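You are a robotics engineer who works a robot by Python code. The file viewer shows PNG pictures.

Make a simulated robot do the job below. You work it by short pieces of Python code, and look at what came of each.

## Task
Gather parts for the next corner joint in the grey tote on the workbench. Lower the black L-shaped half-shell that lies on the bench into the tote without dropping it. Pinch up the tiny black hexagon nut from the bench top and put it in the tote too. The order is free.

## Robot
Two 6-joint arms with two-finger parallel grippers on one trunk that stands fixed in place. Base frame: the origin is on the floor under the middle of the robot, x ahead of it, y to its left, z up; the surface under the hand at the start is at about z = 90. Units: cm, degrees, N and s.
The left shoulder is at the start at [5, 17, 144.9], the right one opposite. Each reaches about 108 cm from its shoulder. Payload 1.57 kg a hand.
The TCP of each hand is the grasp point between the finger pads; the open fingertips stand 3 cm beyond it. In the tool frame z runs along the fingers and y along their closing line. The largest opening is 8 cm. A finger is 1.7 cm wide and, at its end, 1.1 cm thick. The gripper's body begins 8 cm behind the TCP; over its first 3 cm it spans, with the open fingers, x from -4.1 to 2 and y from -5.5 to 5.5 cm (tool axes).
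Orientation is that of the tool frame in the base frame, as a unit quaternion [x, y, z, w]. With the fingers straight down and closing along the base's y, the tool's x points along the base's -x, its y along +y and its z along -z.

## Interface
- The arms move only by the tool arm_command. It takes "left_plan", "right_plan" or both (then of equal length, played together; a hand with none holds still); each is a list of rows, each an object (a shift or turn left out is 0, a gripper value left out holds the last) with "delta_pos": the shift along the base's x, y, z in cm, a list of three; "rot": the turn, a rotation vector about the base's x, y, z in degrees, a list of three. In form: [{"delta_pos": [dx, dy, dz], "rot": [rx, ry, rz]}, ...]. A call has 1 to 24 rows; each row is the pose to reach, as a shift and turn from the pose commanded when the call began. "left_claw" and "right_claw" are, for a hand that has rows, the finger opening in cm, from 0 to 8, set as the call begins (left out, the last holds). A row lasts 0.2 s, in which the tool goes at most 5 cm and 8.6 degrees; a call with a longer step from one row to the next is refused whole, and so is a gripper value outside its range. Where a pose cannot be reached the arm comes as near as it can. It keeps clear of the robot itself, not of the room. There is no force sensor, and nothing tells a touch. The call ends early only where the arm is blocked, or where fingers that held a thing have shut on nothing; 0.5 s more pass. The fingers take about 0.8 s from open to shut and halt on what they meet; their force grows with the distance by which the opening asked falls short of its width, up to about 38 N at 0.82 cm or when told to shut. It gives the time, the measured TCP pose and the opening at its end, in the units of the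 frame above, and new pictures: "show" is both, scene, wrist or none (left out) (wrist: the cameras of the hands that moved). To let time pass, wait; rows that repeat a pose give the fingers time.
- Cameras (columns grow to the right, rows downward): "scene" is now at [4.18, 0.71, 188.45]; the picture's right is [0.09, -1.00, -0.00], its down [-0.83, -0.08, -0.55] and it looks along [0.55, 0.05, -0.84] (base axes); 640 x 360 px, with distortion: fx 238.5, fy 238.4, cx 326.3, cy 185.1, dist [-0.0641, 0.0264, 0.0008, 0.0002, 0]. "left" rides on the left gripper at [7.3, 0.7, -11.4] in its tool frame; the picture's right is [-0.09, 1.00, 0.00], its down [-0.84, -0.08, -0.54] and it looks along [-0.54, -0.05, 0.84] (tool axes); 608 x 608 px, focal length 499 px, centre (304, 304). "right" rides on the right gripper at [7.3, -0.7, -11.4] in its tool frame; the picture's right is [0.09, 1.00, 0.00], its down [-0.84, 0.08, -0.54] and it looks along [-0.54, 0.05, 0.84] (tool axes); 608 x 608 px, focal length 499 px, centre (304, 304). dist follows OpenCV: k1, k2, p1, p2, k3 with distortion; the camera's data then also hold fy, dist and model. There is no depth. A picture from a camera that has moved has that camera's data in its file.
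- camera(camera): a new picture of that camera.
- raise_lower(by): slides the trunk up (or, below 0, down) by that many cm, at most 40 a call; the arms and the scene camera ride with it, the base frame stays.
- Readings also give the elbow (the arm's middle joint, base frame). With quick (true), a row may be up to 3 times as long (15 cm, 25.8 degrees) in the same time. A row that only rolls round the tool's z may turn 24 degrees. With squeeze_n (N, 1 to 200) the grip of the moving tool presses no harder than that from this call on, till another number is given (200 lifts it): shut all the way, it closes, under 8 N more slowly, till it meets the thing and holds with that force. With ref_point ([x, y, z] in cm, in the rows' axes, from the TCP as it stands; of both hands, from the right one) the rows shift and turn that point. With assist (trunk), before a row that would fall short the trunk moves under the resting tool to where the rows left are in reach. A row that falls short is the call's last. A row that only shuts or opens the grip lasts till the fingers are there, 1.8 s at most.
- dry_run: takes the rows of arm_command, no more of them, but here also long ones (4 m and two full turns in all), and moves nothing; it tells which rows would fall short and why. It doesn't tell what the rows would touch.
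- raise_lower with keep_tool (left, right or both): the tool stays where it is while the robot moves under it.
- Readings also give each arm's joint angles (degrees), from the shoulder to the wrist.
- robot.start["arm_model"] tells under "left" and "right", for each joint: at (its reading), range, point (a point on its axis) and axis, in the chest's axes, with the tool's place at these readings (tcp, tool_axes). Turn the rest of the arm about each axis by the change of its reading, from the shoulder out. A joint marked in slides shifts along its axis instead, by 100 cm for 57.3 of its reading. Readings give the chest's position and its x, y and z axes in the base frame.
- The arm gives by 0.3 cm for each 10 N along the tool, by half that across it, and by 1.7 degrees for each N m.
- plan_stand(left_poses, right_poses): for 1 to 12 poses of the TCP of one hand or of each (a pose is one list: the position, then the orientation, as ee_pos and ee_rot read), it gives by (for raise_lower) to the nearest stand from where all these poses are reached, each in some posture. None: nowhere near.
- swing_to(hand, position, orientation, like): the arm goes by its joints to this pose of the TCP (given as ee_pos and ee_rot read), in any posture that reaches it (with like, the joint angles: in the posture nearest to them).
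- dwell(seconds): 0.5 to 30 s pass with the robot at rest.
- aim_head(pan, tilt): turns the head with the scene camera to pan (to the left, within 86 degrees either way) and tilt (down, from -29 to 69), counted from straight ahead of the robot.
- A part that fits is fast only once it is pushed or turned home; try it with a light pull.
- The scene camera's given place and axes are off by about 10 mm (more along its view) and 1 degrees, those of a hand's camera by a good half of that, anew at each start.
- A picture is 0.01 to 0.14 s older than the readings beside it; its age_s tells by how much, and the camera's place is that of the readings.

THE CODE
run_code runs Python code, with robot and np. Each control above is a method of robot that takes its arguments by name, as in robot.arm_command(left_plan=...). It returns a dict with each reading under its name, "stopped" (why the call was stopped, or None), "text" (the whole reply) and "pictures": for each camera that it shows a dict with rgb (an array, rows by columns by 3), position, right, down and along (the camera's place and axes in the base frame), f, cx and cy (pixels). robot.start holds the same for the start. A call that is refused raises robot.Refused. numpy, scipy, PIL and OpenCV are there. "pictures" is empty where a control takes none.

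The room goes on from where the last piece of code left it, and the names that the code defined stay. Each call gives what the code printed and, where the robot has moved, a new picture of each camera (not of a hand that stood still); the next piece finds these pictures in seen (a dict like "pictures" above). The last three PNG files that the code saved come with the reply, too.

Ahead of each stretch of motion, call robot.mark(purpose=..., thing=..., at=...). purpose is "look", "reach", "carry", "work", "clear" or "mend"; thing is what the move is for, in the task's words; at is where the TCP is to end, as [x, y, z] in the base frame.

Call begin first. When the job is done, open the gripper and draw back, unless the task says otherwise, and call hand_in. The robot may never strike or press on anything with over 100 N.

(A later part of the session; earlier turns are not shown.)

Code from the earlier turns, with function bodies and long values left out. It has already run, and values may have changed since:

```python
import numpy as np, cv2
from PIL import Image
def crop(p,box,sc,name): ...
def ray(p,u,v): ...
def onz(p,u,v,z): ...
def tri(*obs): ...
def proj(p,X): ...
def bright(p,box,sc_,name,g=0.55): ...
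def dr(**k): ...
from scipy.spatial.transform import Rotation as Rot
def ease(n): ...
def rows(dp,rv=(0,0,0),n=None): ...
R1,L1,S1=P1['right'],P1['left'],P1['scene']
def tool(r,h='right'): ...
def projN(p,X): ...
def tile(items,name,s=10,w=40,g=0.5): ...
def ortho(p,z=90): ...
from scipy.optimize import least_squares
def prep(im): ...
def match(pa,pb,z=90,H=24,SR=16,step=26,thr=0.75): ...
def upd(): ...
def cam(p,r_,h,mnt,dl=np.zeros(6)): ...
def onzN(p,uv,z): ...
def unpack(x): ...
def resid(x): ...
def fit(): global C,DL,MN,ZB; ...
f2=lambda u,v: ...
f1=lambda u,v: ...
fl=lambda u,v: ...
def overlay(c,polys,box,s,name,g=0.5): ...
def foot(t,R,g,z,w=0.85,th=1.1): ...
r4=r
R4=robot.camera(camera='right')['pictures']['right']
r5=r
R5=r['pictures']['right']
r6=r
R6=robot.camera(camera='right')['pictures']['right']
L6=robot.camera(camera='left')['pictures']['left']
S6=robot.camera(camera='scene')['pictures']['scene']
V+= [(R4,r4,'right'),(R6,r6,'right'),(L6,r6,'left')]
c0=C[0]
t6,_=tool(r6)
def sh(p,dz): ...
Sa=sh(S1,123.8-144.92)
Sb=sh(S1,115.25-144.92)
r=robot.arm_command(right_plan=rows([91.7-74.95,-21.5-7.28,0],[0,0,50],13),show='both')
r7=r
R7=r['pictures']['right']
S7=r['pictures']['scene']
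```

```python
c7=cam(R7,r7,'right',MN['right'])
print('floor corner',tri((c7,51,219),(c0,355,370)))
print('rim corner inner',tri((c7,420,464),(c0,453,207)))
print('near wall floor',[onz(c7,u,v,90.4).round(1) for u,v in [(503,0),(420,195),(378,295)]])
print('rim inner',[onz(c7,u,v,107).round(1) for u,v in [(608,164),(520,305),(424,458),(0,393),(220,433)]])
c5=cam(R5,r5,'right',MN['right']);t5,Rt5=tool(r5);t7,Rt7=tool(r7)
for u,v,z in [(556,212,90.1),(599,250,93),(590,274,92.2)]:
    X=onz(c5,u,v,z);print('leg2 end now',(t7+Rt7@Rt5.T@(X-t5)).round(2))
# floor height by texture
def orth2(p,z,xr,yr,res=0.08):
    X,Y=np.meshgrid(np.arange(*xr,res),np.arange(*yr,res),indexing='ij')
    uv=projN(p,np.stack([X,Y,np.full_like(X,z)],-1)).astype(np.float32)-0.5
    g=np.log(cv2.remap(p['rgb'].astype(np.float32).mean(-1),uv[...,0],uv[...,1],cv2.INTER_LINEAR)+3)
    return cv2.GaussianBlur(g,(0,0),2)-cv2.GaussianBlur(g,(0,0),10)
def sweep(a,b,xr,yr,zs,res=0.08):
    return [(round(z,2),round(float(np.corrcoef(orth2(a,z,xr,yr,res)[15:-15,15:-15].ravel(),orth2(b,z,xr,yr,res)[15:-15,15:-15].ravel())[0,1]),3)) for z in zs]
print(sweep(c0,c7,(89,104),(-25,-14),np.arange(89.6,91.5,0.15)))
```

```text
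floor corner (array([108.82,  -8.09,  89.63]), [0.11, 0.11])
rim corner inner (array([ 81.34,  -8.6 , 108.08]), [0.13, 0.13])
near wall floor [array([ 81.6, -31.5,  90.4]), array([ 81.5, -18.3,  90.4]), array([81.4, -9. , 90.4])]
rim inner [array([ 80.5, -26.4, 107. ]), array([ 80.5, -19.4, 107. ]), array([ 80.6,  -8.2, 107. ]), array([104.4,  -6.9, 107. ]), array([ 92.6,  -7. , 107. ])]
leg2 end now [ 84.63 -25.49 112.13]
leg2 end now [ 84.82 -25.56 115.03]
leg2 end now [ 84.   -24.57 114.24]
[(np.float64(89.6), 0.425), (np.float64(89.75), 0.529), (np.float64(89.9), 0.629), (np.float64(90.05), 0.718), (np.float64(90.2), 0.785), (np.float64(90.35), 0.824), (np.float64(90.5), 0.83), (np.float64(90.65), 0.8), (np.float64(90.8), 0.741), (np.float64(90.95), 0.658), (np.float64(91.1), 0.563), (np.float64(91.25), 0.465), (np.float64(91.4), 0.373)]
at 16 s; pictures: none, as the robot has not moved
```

```python
robot.mark(purpose='carry',thing='black L-shaped half-shell',at=[91.7,-21.7,93.6])
r=robot.raise_lower(by=-19.5); r8=r; print(r['text'])
R8=robot.camera(camera='right')['pictures']['right']
S8=robot.camera(camera='scene')['pictures']['scene']
c8=cam(R8,r8,'right',MN['right'])
print(sweep(c0,c8,(88.5,99),(-27,-21),np.arange(89.9,91,0.1),0.05))
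print(sweep(c7,c8,(88.5,99),(-27,-21),np.arange(89.9,91,0.1),0.05))
bright(S8,(350,25,500,145),6,'a.png',0.6)
bright(R8,(0,0,608,608),1.6,'b.png',0.6)
```

```text
time: 18.5
left_ee_pos: [52.32, 20.08, 95.71]
left_ee_rot: [-0.031, 1.0, -0.002, 0.0]
left_finger_gap: 7.99
left_joint angles: [3.8, 0.0, 0.9, 3.2, 0.2, -89.9, -0.2]
left_elbow: [42.2, 19.49, 118.09]
right_ee_pos: [91.74, -21.75, 95.61]
right_ee_rot: [0.771, -0.637, -0.002, 0.001]
right_finger_gap: 0.5
right_joint angles: [3.1, 0.0, 13.2, 13.6, 0.1, -90.1, -103.9]
right_elbow: [81.33, -21.27, 117.98]
trunk travel left (down, up): [-68.4, 28.6]
chest position: [0.23, 0.01, 117.82]
chest axes: [[1.0, 0.0, -0.0016], [0.0, 1.0, 0.0], [0.0016, 0.0, 1.0]]
head pan, tilt: [5.2, 56.5]
[(np.float64(89.9), -0.036), (np.float64(90.0), -0.047), (np.float64(90.1), -0.053), (np.float64(90.2), -0.052), (np.float64(90.3), -0.044), (np.float64(90.4), -0.031), (np.float64(90.5), -0.014), (np.float64(90.6), 0.005), (np.float64(90.7), 0.026), (np.float64(90.8), 0.046), (np.float64(90.9), 0.064)]
[(np.float64(89.9), -0.044), (np.float64(90.0), -0.042), (np.float64(90.1), -0.039), (np.float64(90.2), -0.036), (np.float64(90.3), -0.032), (np.float64(90.4), -0.027), (np.float64(90.5), -0.022), (np.float64(90.6), -0.015), (np.float64(90.7), -0.007), (np.float64(90.8), 0.001), (np.float64(90.9), 0.009)]
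at 18 s; pictures: scene, right, left, a.png, b.png
```

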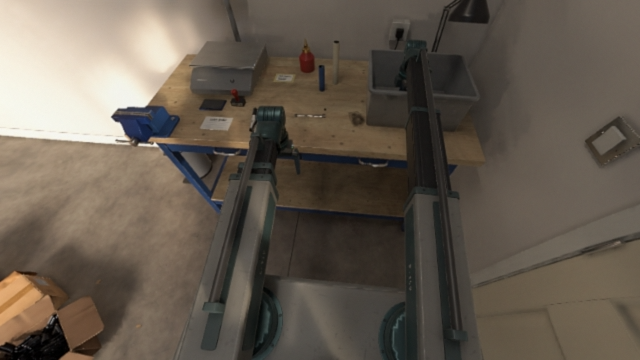

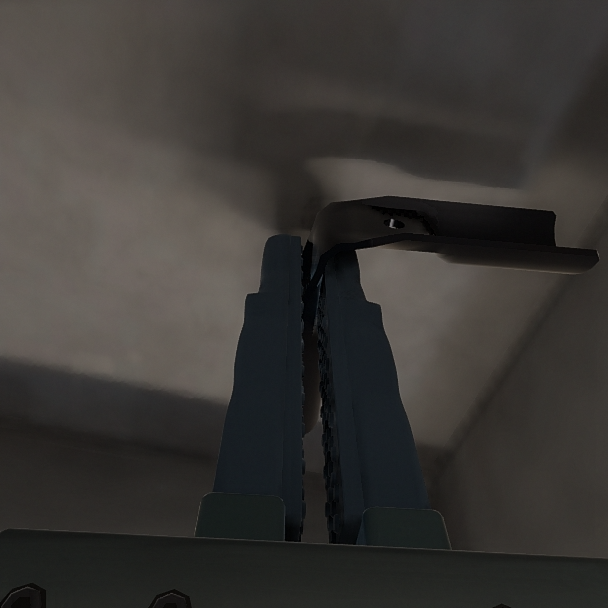

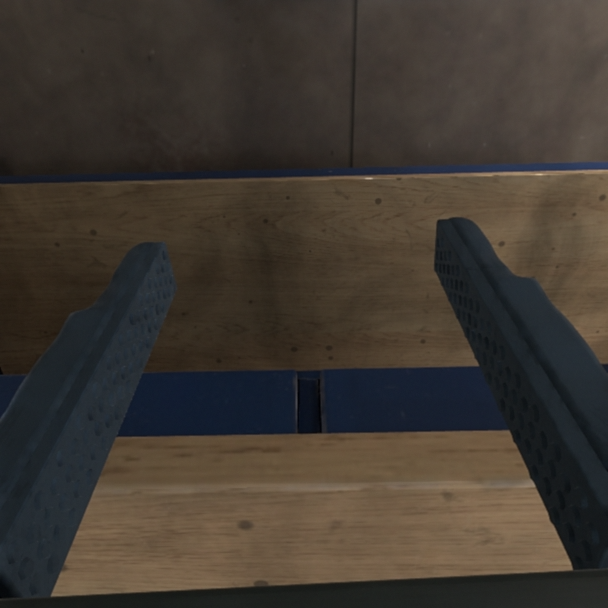

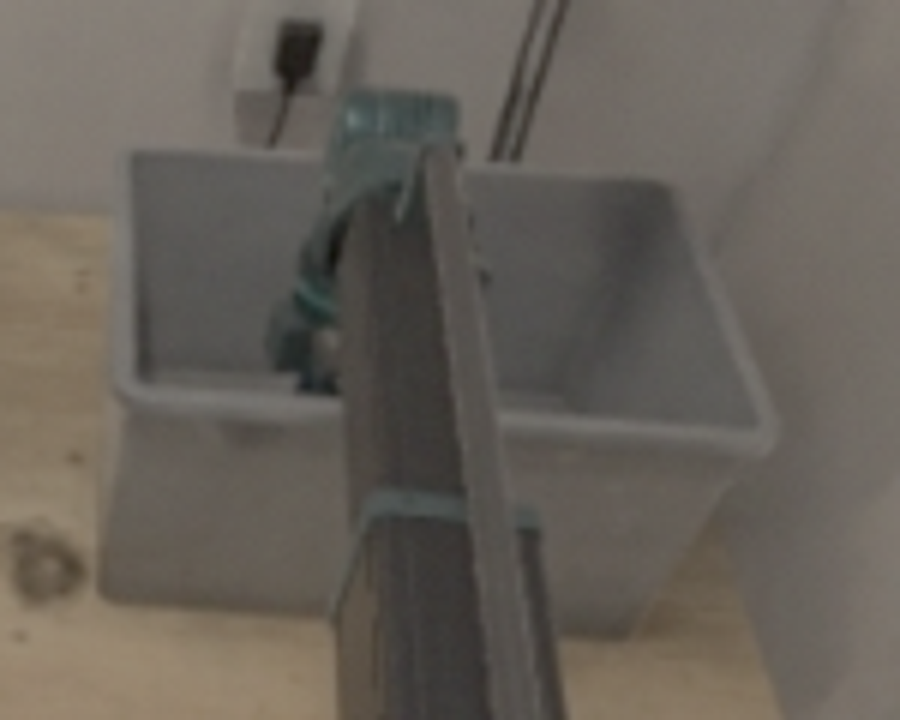

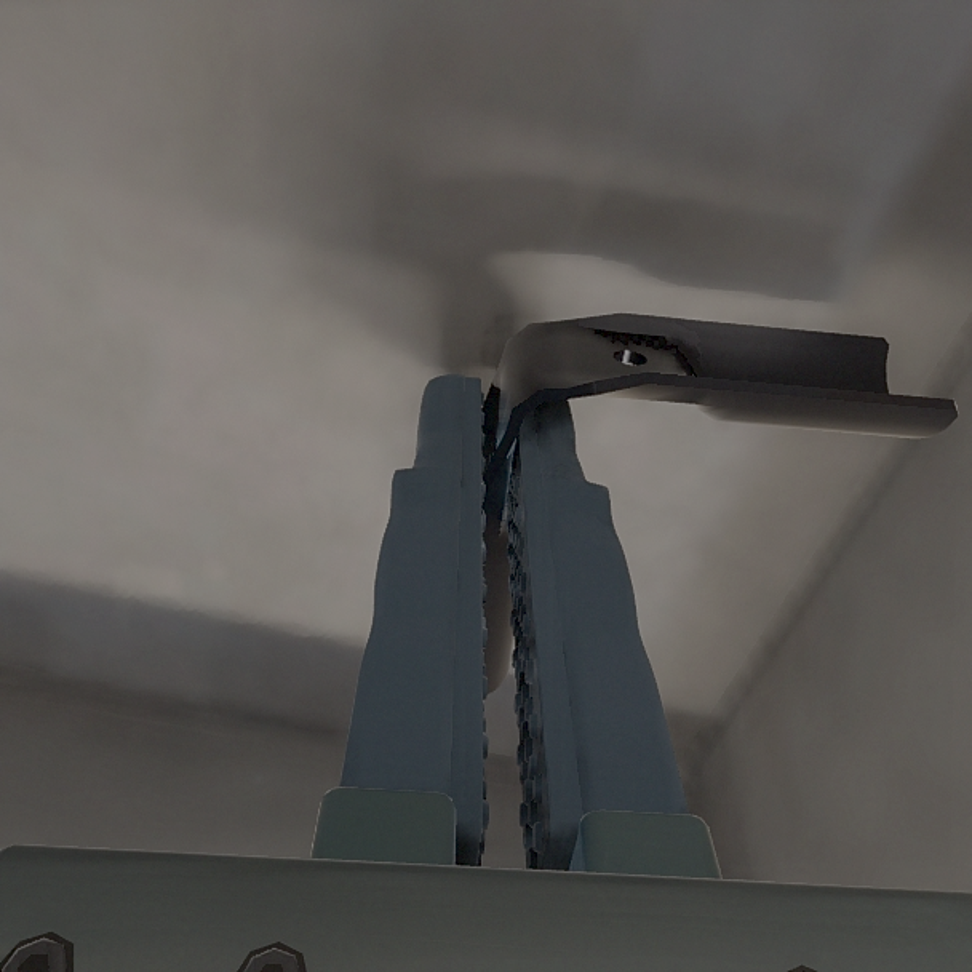

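```python
print(sweep(c0,c8,(95,103),(-18.5,-12.8),np.arange(89.9,91,0.1),0.06))
robot.mark(purpose='carry',thing='black L-shaped half-shell',at=[91.7,-21.7,93.5])
r=robot.raise_lower(by=-2.15); r9=r; print(r['text'])
R9=robot.camera(camera='right')['pictures']['right']
bright(R9,(200,100,608,400),2.5,'b.png',0.55)
```

```text
[(np.float64(89.9), 0.072), (np.float64(90.0), 0.079), (np.float64(90.1), 0.082), (np.float64(90.2), 0.082), (np.float64(90.3), 0.082), (np.float64(90.4), 0.08), (np.float64(90.5), 0.075), (np.float64(90.6), 0.07), (np.float64(90.7), 0.065), (np.float64(90.8), 0.059), (np.float64(90.9), 0.055)]
time: 19.8
left_ee_pos: [52.27, 20.06, 93.58]
left_ee_rot: [-0.031, 1.0, -0.002, 0.0]
left_finger_gap: 7.99
left_joint angles: [3.8, 0.0, 0.9, 3.2, 0.2, -89.9, -0.3]
left_elbow: [42.25, 19.41, 115.68]
right_ee_pos: [91.69, -21.91, 93.5]
right_ee_rot: [0.77, -0.638, 0.0, 0.0]
right_finger_gap: 0.5
right_joint angles: [3.1, 0.0, 13.2, 13.6, 0.0, -90.0, -103.9]
right_elbow: [81.48, -21.33, 115.82]
trunk travel left (down, up): [-66.2, 30.8]
chest position: [0.09, 0.08, 115.69]
chest axes: [[1.0, 0.0, -0.001], [0.0, 1.0, -0.0001], [0.001, 0.0001, 1.0]]
head pan, tilt: [5.2, 56.5]
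at 20 s; pictures: scene, right, left, b.png
```

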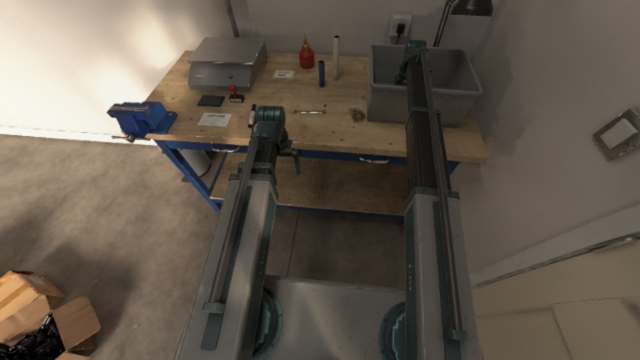

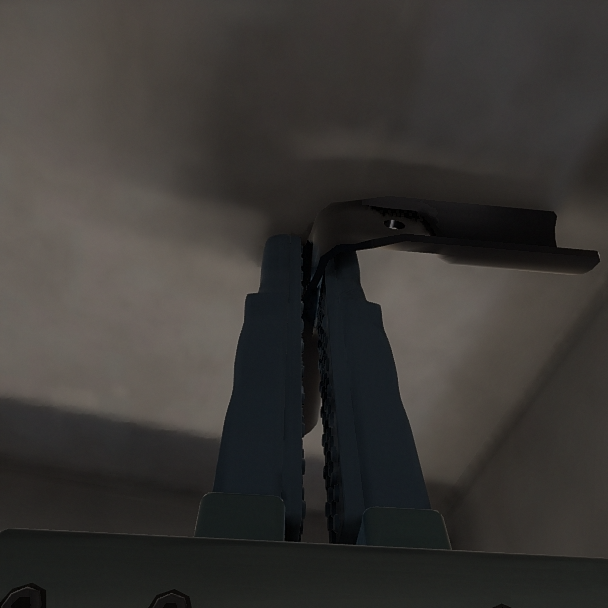

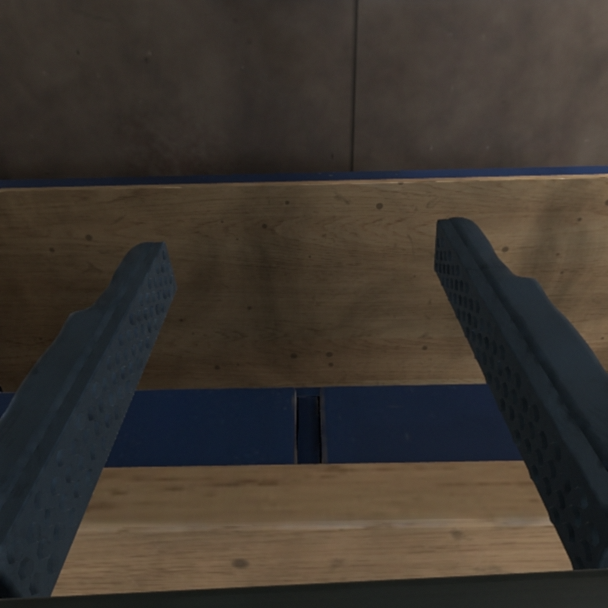

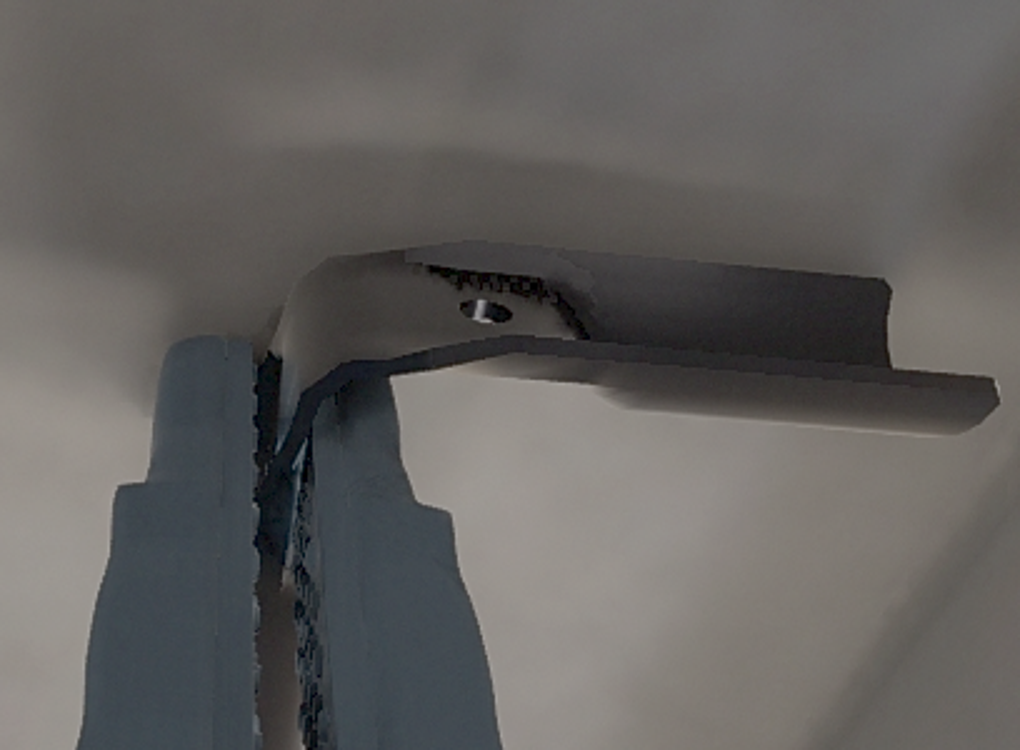

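```python
robot.mark(purpose='clear',thing='black L-shaped half-shell',at=[91.7,-21.8,115.0])
r=robot.arm_command(right_plan=[{'delta_pos':[0,0,0]}],right_claw=2.6,show='wrist'); r10=r; R10=r['pictures']['right']
print(r['right_ee_pos'],r['right_finger_gap'],r['stopped'])
bright(R10,(200,100,608,460),2.2,'a.png',0.55)
if r['right_finger_gap']>2.2:
    r=robot.raise_lower(by=21.5); r11=r; print(r['text'])
    R11=robot.camera(camera='right')['pictures']['right']
```

```text
[91.68, -21.65, 93.48] 2.59 None
time: 23.3
left_ee_pos: [52.4, 20.08, 115.09]
left_ee_rot: [-0.031, 1.0, -0.002, 0.0]
left_finger_gap: 7.99
left_joint angles: [3.8, 0.0, 0.9, 3.2, 0.2, -89.9, -0.2]
left_elbow: [42.07, 19.49, 136.94]
right_ee_pos: [91.71, -21.85, 115.08]
right_ee_rot: [0.77, -0.638, 0.0, 0.0]
right_finger_gap: 2.59
right_joint angles: [3.2, 0.0, 13.1, 13.6, 0.0, -90.0, -103.9]
right_elbow: [81.33, -21.05, 137.2]
trunk travel left (down, up): [-87.7, 9.3]
chest position: [0.21, 0.07, 137.2]
chest axes: [[1.0, 0.0, -0.0017], [0.0, 1.0, 0.0], [0.0017, 0.0, 1.0]]
head pan, tilt: [5.2, 56.5]
at 23 s; pictures: scene, right, left, a.png
```

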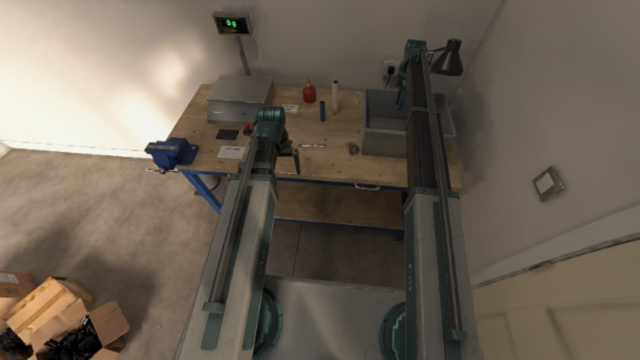

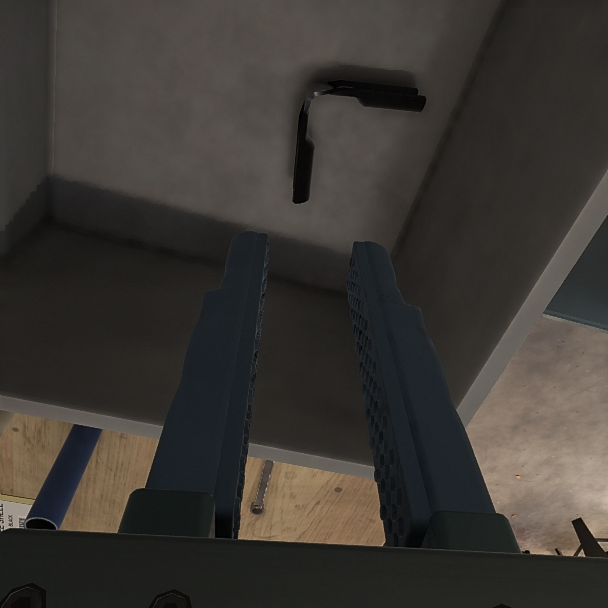

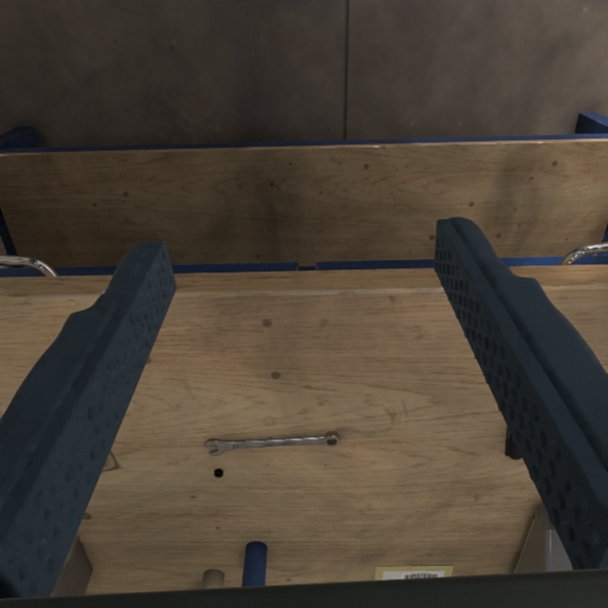

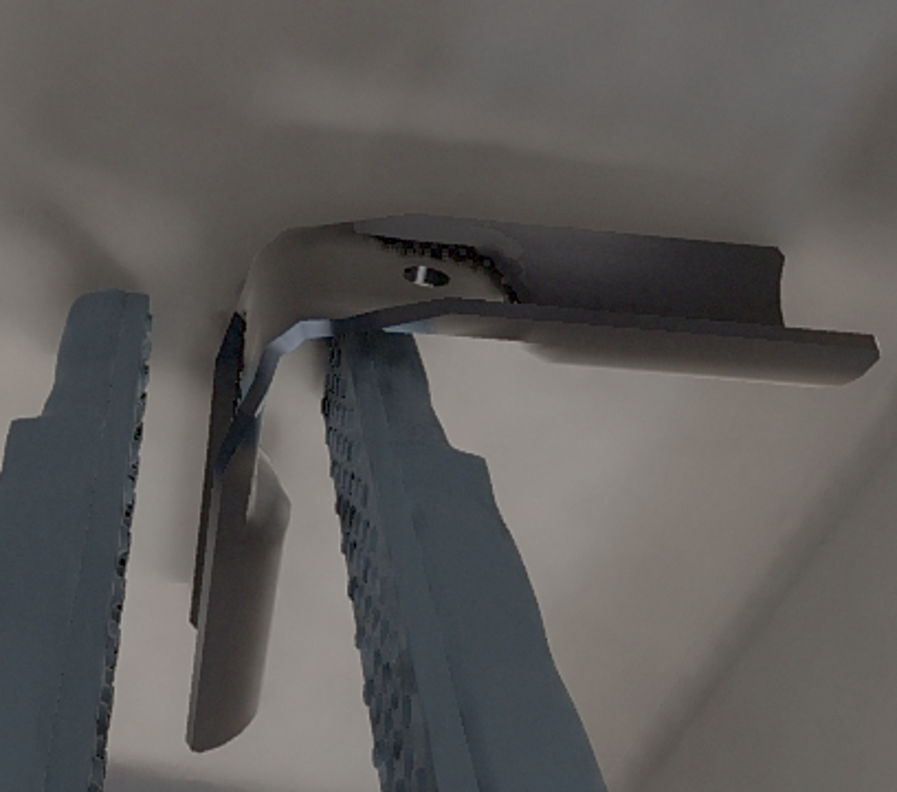

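```python
def nutview(c,z=90.42,ctr=(89.6,10.11),h=1.2,res=0.006):
    X,Y=np.meshgrid(np.arange(ctr[0]-h,ctr[0]+h,res)[:400],np.arange(ctr[1]-h,ctr[1]+h,res)[:400],indexing='ij')
    uv=projN(c,np.stack([X,Y,np.full_like(X,z)],-1)).astype(np.float32)-0.5
    a=(255*(c['rgb']/255.)**0.5).astype(np.uint8)
    return cv2.remap(a,uv[...,0],uv[...,1],cv2.INTER_CUBIC)
cs=[C[0],C[3],C[6],C[7],C[8],C[9]]
ims=[nutview(c) for c in cs]
Image.fromarray(np.vstack([np.hstack(ims[:3]),np.hstack(ims[3:])])).save('a.png')
from scipy.spatial import ConvexHull
def hexpts(x,y,th,af,h):
    a=np.radians(th+60*np.arange(6));rr=af/np.sqrt(3)
    return np.array([[x+rr*np.cos(t),y+rr*np.sin(t),z] for z in (ZB,ZB+h) for t in a])
def contour(c,ctr=(89.6,10.11,90.2)):
    u,v=projN(c,np.array(ctr));s=8;w=int(0.95*c['f']/((np.array(ctr)-c['position'])@c['along']))+2
    u0,v0=int(u)-w,int(v)-w
    g=cv2.resize(c['rgb'][v0:v0+2*w,u0:u0+2*w,0].astype(np.float32),None,fx=s,fy=s,interpolation=cv2.INTER_CUBIC)
    th=(np.percentile(g,75)+np.percentile(g,8))/2
    cn=max(cv2.findContours((g<th).astype(np.uint8),cv2.RETR_EXTERNAL,cv2.CHAIN_APPROX_NONE)[0],key=cv2.contourArea)[:,0]
    return ((cn+0.5)/s+[u0,v0])[::6]
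def sd_hull(P,Q):
    e=ConvexHull(P).equations;return (Q@e[:,:2].T+e[:,2]).max(1)
CN=[contour(c) for c in cs]
def rs(x):
    o=x[5:].reshape(-1,2)
    return np.concatenate([sd_hull(projN(c,hexpts(*x[:5]))+o[i],CN[i]) for i,c in enumerate(cs)]+[o.ravel()])
for th0 in (0,20,40):
    s=least_squares(rs,np.r_[89.6,10.11,th0,1,0.5,np.zeros(12)],loss='soft_l1',f_scale=0.5);print(s.x[:5].round(3),round(s.cost,1))
```

```text
[89.635 10.102 -4.783  0.96   0.437] 9.3
[89.635 10.102 -4.783  0.96   0.437] 9.3
[89.635 10.102 55.107  0.96   0.437] 9.3
at 23 s; pictures: a.png
```

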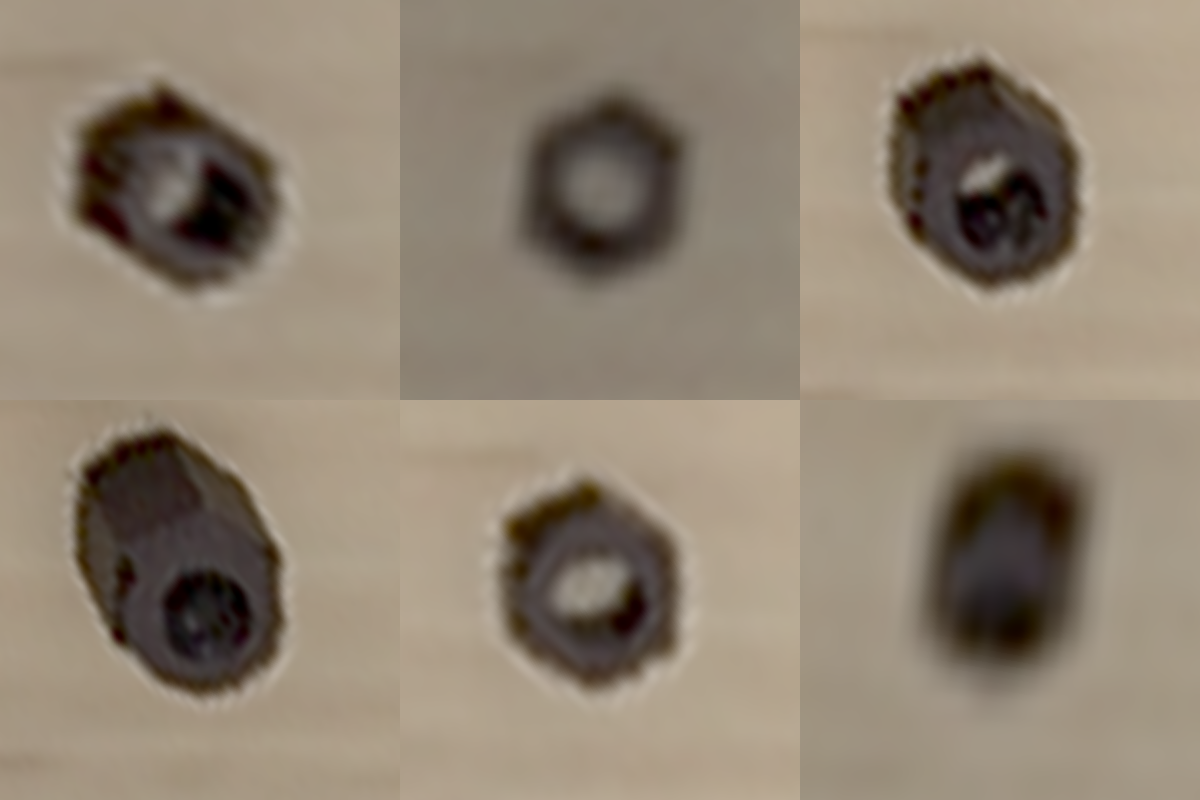

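```python
RD=np.diag([-1.,1,-1])
def ori(head,tilt): return Rot.from_euler('z',head,degrees=True).as_matrix()@Rot.from_euler('y',-tilt,degrees=True).as_matrix()@RD
def trap(n,k=3):
    v=np.array([min(1,(i+1)/(k+1),(n-i)/(k+1)) for i in range(n)]);return np.cumsum(v)/v.sum()
def plan(r_,xy,Rg,n,k=3):
    t,R=tool(r_);rv=Rot.from_matrix(Rg@R.T).as_rotvec();out=[]
    for s in trap(n,k):
        Rs=Rot.from_rotvec(rv*s).as_matrix()@R
        out.append({'delta_pos':[float((xy[0]-t[0])*s),float((xy[1]-t[1])*s),float(22*(Rs[2,2]-R[2,2]))],'rot':np.degrees(rv*s).tolist()})
    return out
NUT=np.array([89.63,10.10,ZB+0.25])
Rg=ori(-4.0,6.0); T=NUT-2.85*Rg[:,2]; Wr=T-22*Rg[:,2]
print(T,'wrist radius',np.hypot(Wr[0]-5.0,Wr[1]+16.93),'now',np.hypot(91.71-5.0,-21.8+16.93))
pl=plan(r11,T,Rg,16); d_=robot.dry_run(right_plan=pl)['text'];print(d_)
if 'every row' in d_:
    robot.mark(purpose='reach',thing='tiny black hexagon nut',at=T.round(2).tolist())
    r=robot.arm_command(right_plan=pl,show='wrist'); r12=r; R12=r['pictures']['right']; print(r['text'])
    if r['stopped'] is None and np.linalg.norm(np.array(r['right_ee_pos'])[:2]-T[:2])<1:
        r=robot.raise_lower(by=float(96.0-r['right_ee_pos'][2])); r13=r; print(r['text'])
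        R13=robot.camera(camera='right')['pictures']['right']
```

```text
[89.33281956 10.12078088 93.05288361] wrist radius 86.43386503972086 now 86.84665220951237
every row is in reach
time: 26.9
left_ee_pos: [52.33, 20.09, 115.07]
left_ee_rot: [-0.031, 1.0, -0.002, 0.0]
left_finger_gap: 7.99
left_joint angles: [3.8, 0.0, 0.9, 3.2, 0.2, -89.9, -0.2]
left_elbow: [42.07, 19.49, 136.94]
right_ee_pos: [89.15, 10.16, 115.05]
right_ee_rot: [0.036, 0.998, -0.001, 0.05]
right_finger_gap: 2.59
right_joint angles: [-18.4, 0.0, 13.0, 13.4, -2.1, -84.5, 22.7]
right_elbow: [77.51, 7.11, 136.92]
right joints allow a turn about the tool's z of: [150.0, -190.0]
trunk travel left (down, up): [-87.7, 9.3]
chest position: [0.22, 0.15, 137.1]
chest axes: [[1.0, 0.0, -0.0015], [0.0, 1.0, -0.0005], [0.0015, 0.0005, 1.0]]
head pan, tilt: [5.2, 56.5]
time: 29.5
left_ee_pos: [52.24, 20.07, 96.18]
left_ee_rot: [-0.031, 1.0, -0.002, 0.0]
left_finger_gap: 7.99
left_joint angles: [3.8, 0.0, 0.9, 3.2, 0.1, -89.9, -0.2]
left_elbow: [42.48, 19.5, 118.28]
right_ee_pos: [89.2, 10.03, 95.98]
right_ee_rot: [0.036, 0.998, 0.0, 0.051]
right_finger_gap: 2.59
right_joint angles: [-18.4, 0.0, 13.0, 13.4, -2.1, -84.5, 22.6]
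right_elbow: [77.25, 6.91, 118.11]
trunk travel left (down, up): [-68.7, 28.3]
chest position: [0.2, 0.02, 118.15]
chest axes: [[1.0, 0.0, -0.0014], [0.0, 1.0, -0.0005], [0.0014, 0.0005, 1.0]]
head pan, tilt: [5.2, 56.5]
at 30 s; pictures: scene, right, left
```

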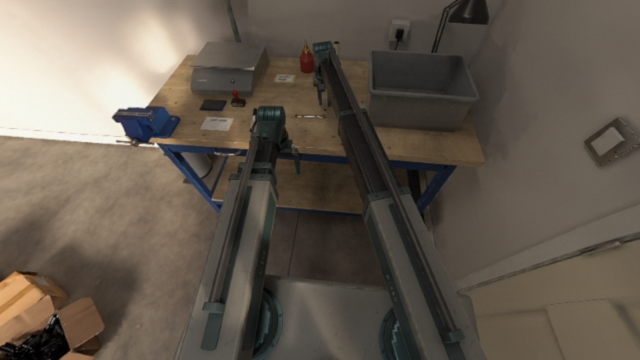

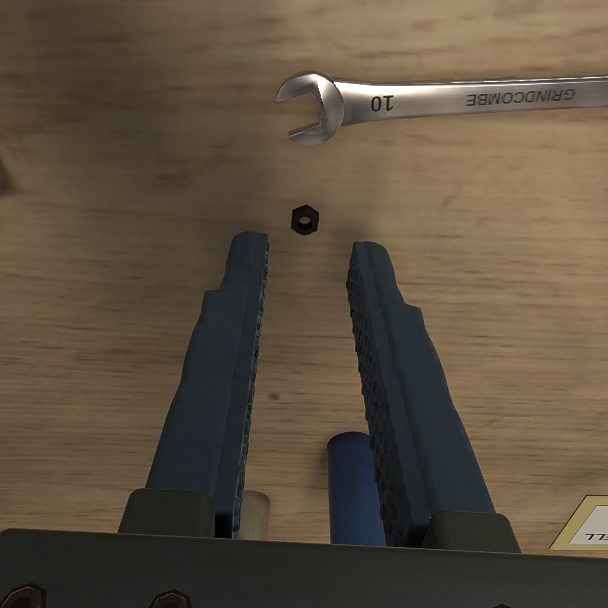

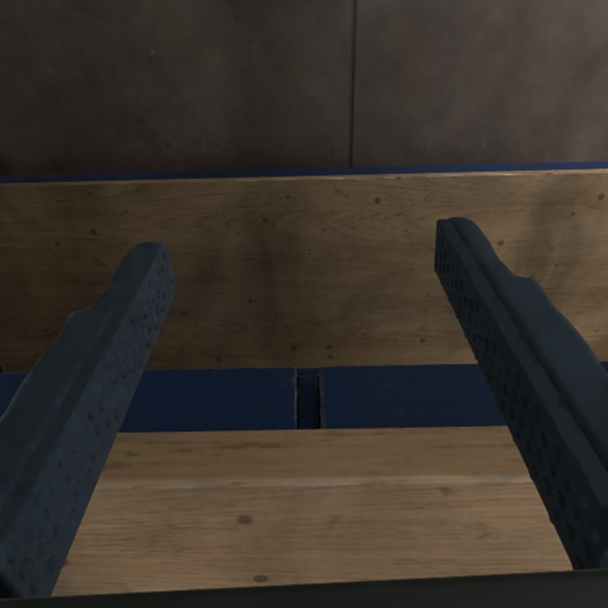

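```python
V+= [(R12,r12,'right'),(R13,r13,'right')]
import io,contextlib
with contextlib.redirect_stdout(io.StringIO()): upd()
fit()
c13=C[-1];t13,Rt13=tool(r13);t13=t13+DL[-1][:3];Rt13=Rot.from_rotvec(np.radians(DL[-1][3:])).as_matrix()@Rt13
cn=contour(c13)
s=least_squares(lambda x:sd_hull(projN(c13,hexpts(x[0],x[1],x[2],x[3],0.47)),cn),[89.6,10.1,-5,1]);print('nut',s.x.round(3))
tip=t13+2.85*Rt13[:,2];print('tip',tip.round(3),'offset',(s.x[:2]-tip[:2]).round(2))
print('corner heights',[round((t13+Rt13@np.array([x,y,3]))[2]-ZB,2) for x in (.8,-.8) for y in (-1.3,1.3)])
overlay(c13,[(P,(255,0,0)) for P in foot(tip,Rt13,2.6,ZB+0.3)]+[(P,(0,255,0)) for P in foot(tip,Rt13,1.0,ZB+0.3)],(215,130,395,310),5,'a.png')
```

```text
mount [ 0.26 -0.28 -0.29 -0.36 -0.   -0.33] [0.04 0.02 0.09 0.04 0.04 0.08] [-0.43 -0.03  0.5  -0.25  0.19 -0.42] bench 90.121 0.095 ft [-0.01  0.08 -0.02] rms 0.42
[[ 0.01  0.02  0.02  0.03  0.09  0.01]
 [ 0.01  0.02 -0.03 -0.09 -0.06 -0.  ]
 [ 0.04 -0.01  0.03  0.   -0.07 -0.06]
 [-0.06 -0.01 -0.02  0.03 -0.03 -0.08]
 [ 0.04  0.03  0.09 -0.02  0.02  0.07]
 [-0.01 -0.07 -0.06 -0.07  0.   -0.02]
 [ 0.07 -0.1   0.02  0.11 -0.06  0.01]
 [-0.02  0.06  0.04  0.02 -0.01  0.06]
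 [ 0.    0.01  0.02 -0.05  0.08 -0.02]
 [ 0.03  0.07 -0.02  0.07  0.02  0.04]
 [ 0.07  0.02 -0.05  0.03 -0.02  0.01]
 [-0.18 -0.03 -0.03 -0.    0.03 -0.02]]
nut [89.607 10.036 -5.191  0.97 ]
tip [89.305  9.992 93.115] offset [0.3  0.04]
corner heights [np.float64(2.76), np.float64(2.77), np.float64(2.92), np.float64(2.93)]
at 30 s; pictures: a.png
```

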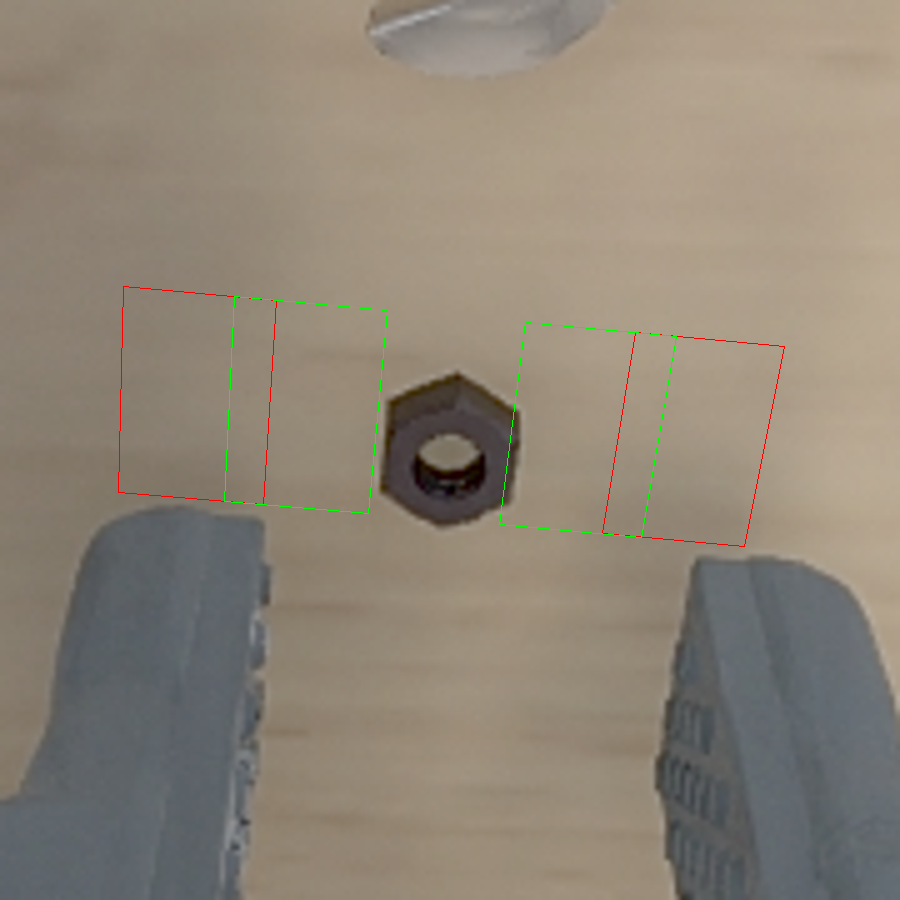

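```python
robot.mark(purpose='reach',thing='tiny black hexagon nut',at=[89.3,10.05,93.2])
r=robot.raise_lower(by=-2.78); r14=r; print(r['text'])
R14=robot.camera(camera='right')['pictures']['right']
V+= [(R14,r14,'right')]
with contextlib.redirect_stdout(io.StringIO()): upd()
fit()
c14=C[-1];t14,Rt14=tool(r14);t14=t14+DL[-1][:3];Rt14=Rot.from_rotvec(np.radians(DL[-1][3:])).as_matrix()@Rt14
cn=contour(c14)
s=least_squares(lambda x:sd_hull(projN(c14,hexpts(x[0],x[1],x[2],x[3],0.47)),cn),[89.6,10.1,-5,1]);print('nut',s.x.round(3))
tip=t14+2.85*Rt14[:,2];print('tip',tip.round(3),'offset',(s.x[:2]-tip[:2]).round(2))
print('corner heights',[round((t14+Rt14@np.array([x,y,3]))[2]-ZB,2) for x in (.8,-.8) for y in (-1.3,1.3)])
bright(R14,(215,170,395,350),5,'a.png')
```

```text
time: 30.5
left_ee_pos: [52.28, 20.1, 93.28]
left_ee_rot: [-0.031, 1.0, -0.001, 0.0]
left_finger_gap: 7.99
left_joint angles: [3.8, 0.0, 0.9, 3.2, 0.1, -89.9, -0.3]
left_elbow: [42.08, 19.47, 115.41]
right_ee_pos: [89.13, 10.1, 93.25]
right_ee_rot: [0.036, 0.998, -0.001, 0.05]
right_finger_gap: 2.59
right_joint angles: [-18.4, 0.0, 13.0, 13.4, -2.1, -84.5, 22.6]
right_elbow: [77.38, 7.12, 115.17]
trunk travel left (down, up): [-65.9, 31.1]
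chest position: [0.18, 0.08, 115.34]
chest axes: [[1.0, 0.0, -0.0014], [0.0, 1.0, -0.0005], [0.0014, 0.0005, 1.0]]
head pan, tilt: [5.2, 56.5]
mount [ 0.28 -0.29 -0.34 -0.35  0.01 -0.32] [0.03 0.02 0.08 0.04 0.04 0.08] [-0.43 -0.05  0.45 -0.25  0.19 -0.42] bench 90.187 0.091 ft [-0.    0.09 -0.03] rms 0.43
[[ 0.02  0.02  0.02  0.03  0.07  0.01]
 [ 0.02  0.03 -0.03 -0.08 -0.07  0.  ]
 [ 0.05 -0.01  0.04  0.01 -0.08 -0.05]
 [-0.07 -0.02 -0.02  0.03 -0.03 -0.08]
 [ 0.04  0.03  0.08 -0.02  0.02  0.07]
 [-0.   -0.07 -0.05 -0.07  0.   -0.02]
 [ 0.08 -0.1   0.03  0.11 -0.06  0.01]
 [-0.01  0.06  0.05  0.03 -0.02  0.06]
 [ 0.01  0.02  0.03 -0.04  0.07 -0.02]
 [ 0.03  0.07 -0.02  0.07  0.02  0.04]
 [ 0.09  0.01 -0.05  0.02 -0.04  0.02]
 [-0.16 -0.05 -0.02 -0.01  0.01 -0.02]
 [-0.1   0.02 -0.06  0.02  0.09 -0.03]]
nut [89.601 10.01  -5.614  0.964]
tip [89.312 10.101 90.349] offset [ 0.29 -0.09]
corner heights [np.float64(-0.07), np.float64(-0.06), np.float64(0.09), np.float64(0.09)]
at 31 s; pictures: scene, right, left, a.png
```

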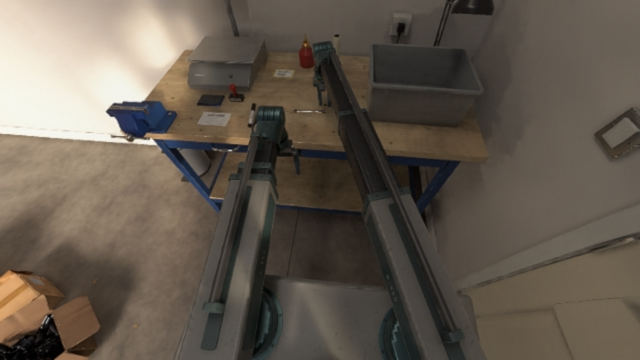

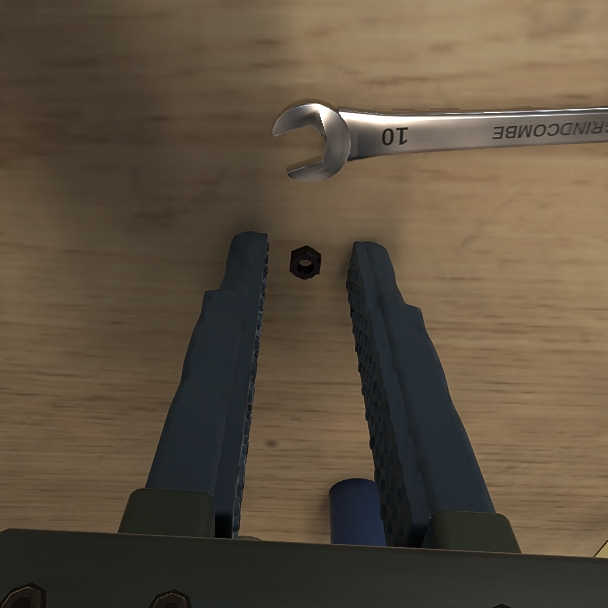

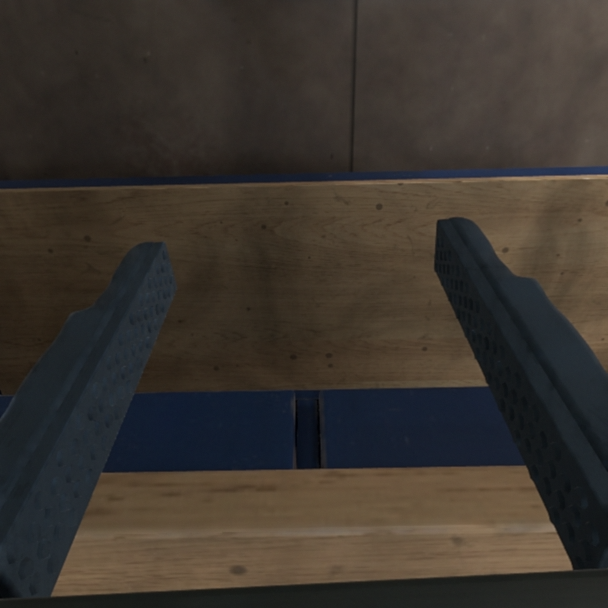

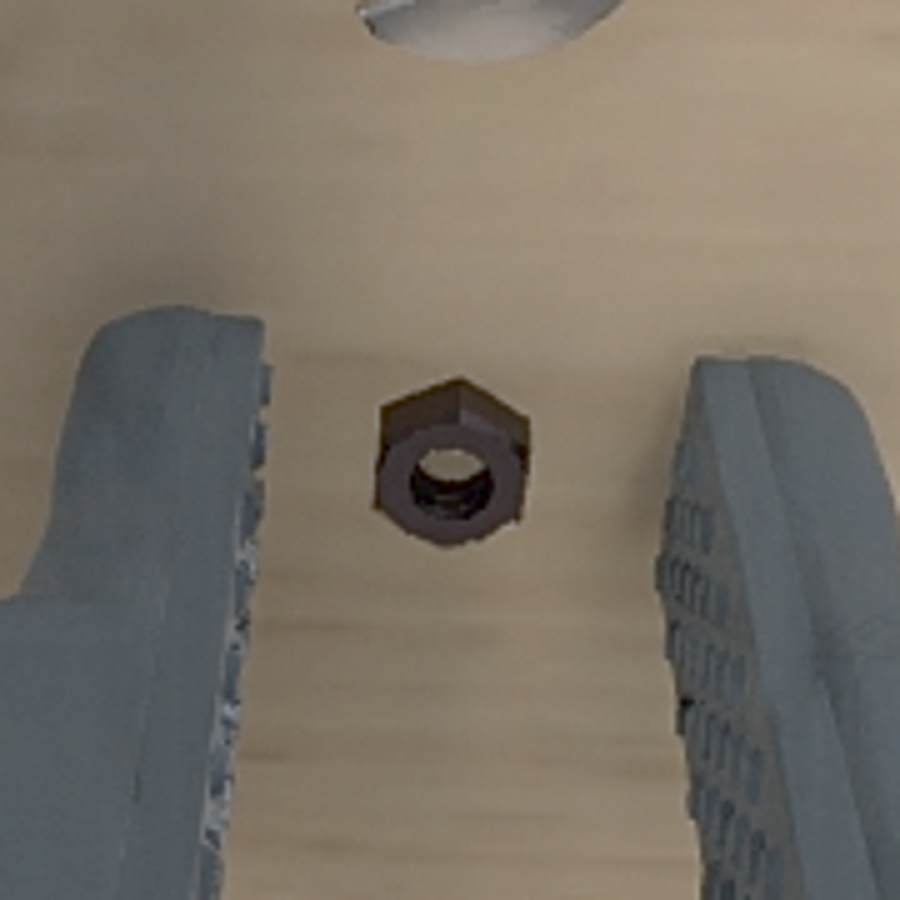

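```python
robot.mark(purpose='reach',thing='tiny black hexagon nut',at=[89.3,10.05,93.25])
r=robot.arm_command(right_plan=[{'delta_pos':[0.2,-0.05,0]}]*4,right_claw=0,squeeze_n=15,show='wrist'); r15=r; R15=r['pictures']['right']
print(r['text'])
bright(R15,(215,170,395,350),5,'a.png')
```

```text
time: 31.8
left_ee_pos: [52.32, 20.05, 93.28]
left_ee_rot: [-0.031, 1.0, -0.002, 0.0]
left_finger_gap: 7.99
left_joint angles: [3.8, 0.0, 0.9, 3.2, 0.2, -89.9, -0.3]
left_elbow: [42.08, 19.47, 115.41]
right_ee_pos: [89.37, 10.21, 93.33]
right_ee_rot: [0.036, 0.998, -0.001, 0.052]
right_finger_gap: 0.96
right_joint angles: [-18.4, 0.0, 13.1, 13.5, -2.2, -84.4, 22.6]
right_elbow: [77.69, 7.14, 115.53]
right joints allow a turn about the tool's z of: [150.0, -190.0]
trunk travel left (down, up): [-65.9, 31.1]
chest position: [0.18, 0.08, 115.34]
chest axes: [[1.0, 0.0, -0.0015], [0.0, 1.0, -0.0005], [0.0015, 0.0005, 1.0]]
head pan, tilt: [5.2, 56.5]
at 32 s; pictures: scene, right, a.png
```

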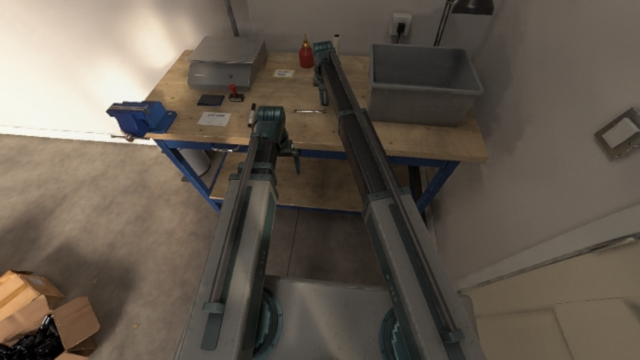

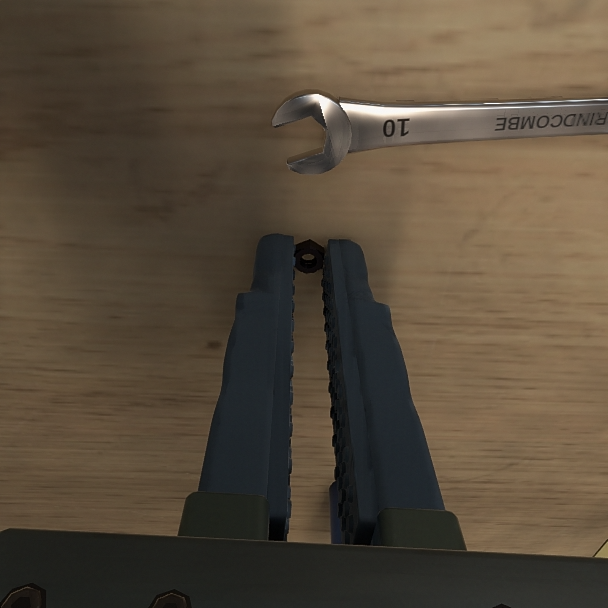

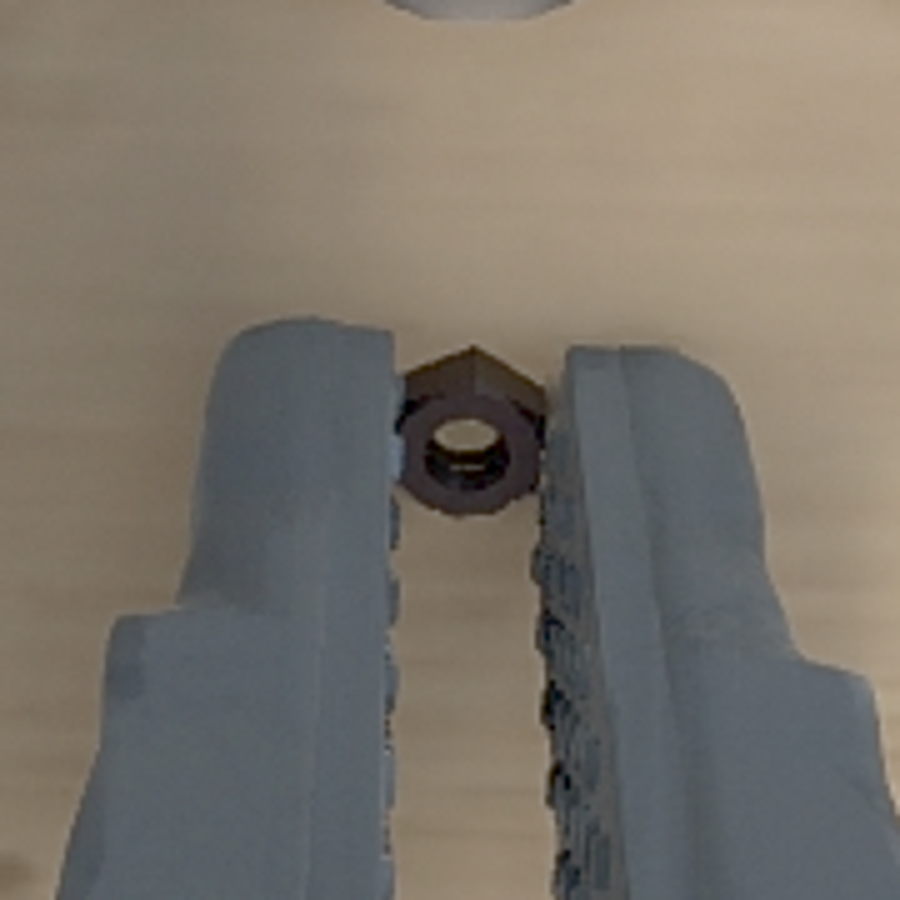

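```python
robot.mark(purpose='carry',thing='tiny black hexagon nut',at=[89.35,10.15,115.0])
r=robot.raise_lower(by=21.7); r16=r; print(r['text'])
R16=robot.camera(camera='right')['pictures']['right']
S16=robot.camera(camera='scene')['pictures']['scene']
bright(R16,(215,170,395,350),5,'a.png')
c11=cam(R11,r11,'right',MN['right'])
print('shell',[onz(c11,u,v,93.3).round(1) for u,v in [(294,203),(299,115),(312,92),(426,97)]])
for head,tilt,wy in ((-4,20,-20),(30,16,-18),(60,15,-18)):
    Rg=Rot.from_euler('y',-tilt,degrees=True).as_matrix()@ori(head,0)
    Wr=np.array([91.5,wy,90.55+25*np.cos(np.radians(tilt))+0.8*np.sin(np.radians(tilt))]);T=Wr+22*Rg[:,2]
    print(head,tilt,'wrist',Wr.round(1),'tcp',T.round(1),'cam',(T+Rg@[7.3,-.7,-11.4]).round(1),'cam back',(T+Rg@[11,-.7,-14]).round(1))
```

```text
time: 34.8
left_ee_pos: [52.33, 20.16, 114.87]
left_ee_rot: [-0.031, 1.0, -0.002, 0.0]
left_finger_gap: 7.99
left_joint angles: [3.8, 0.0, 0.9, 3.2, 0.2, -89.9, -0.3]
left_elbow: [42.17, 19.3, 137.15]
right_ee_pos: [89.3, 10.09, 114.85]
right_ee_rot: [0.035, 0.998, -0.002, 0.05]
right_finger_gap: 0.93
right_joint angles: [-18.4, 0.0, 13.1, 13.5, -2.2, -84.5, 22.5]
right_elbow: [77.36, 6.86, 136.97]
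trunk travel left (down, up): [-87.6, 9.4]
chest position: [0.1, 0.13, 136.91]
chest axes: [[1.0, 0.0, -0.0016], [0.0, 1.0, -0.0005], [0.0016, 0.0005, 1.0]]
head pan, tilt: [5.2, 56.5]
shell [array([ 90.7, -16.2,  93.3]), array([ 92. , -22.1,  93.3]), array([ 91.6, -23.6,  93.3]), array([ 84.6, -25.4,  93.3])]
-4 20 wrist [ 91.5 -20.  114.3] tcp [ 99.  -20.   93.6] cam [ 88.2 -20.2 101.8] cam back [ 83.9 -19.9 103. ]
30 16 wrist [ 91.5 -18.  114.8] tcp [ 97.6 -18.   93.7] cam [ 88.7 -22.3 103. ] cam back [ 84.9 -24.1 104.6]
60 15 wrist [ 91.5 -18.  114.9] tcp [ 97.2 -18.   93.7] cam [ 91.3 -24.7 103.9] cam back [ 88.8 -27.9 105.9]
at 35 s; pictures: scene, right, left, a.png
```

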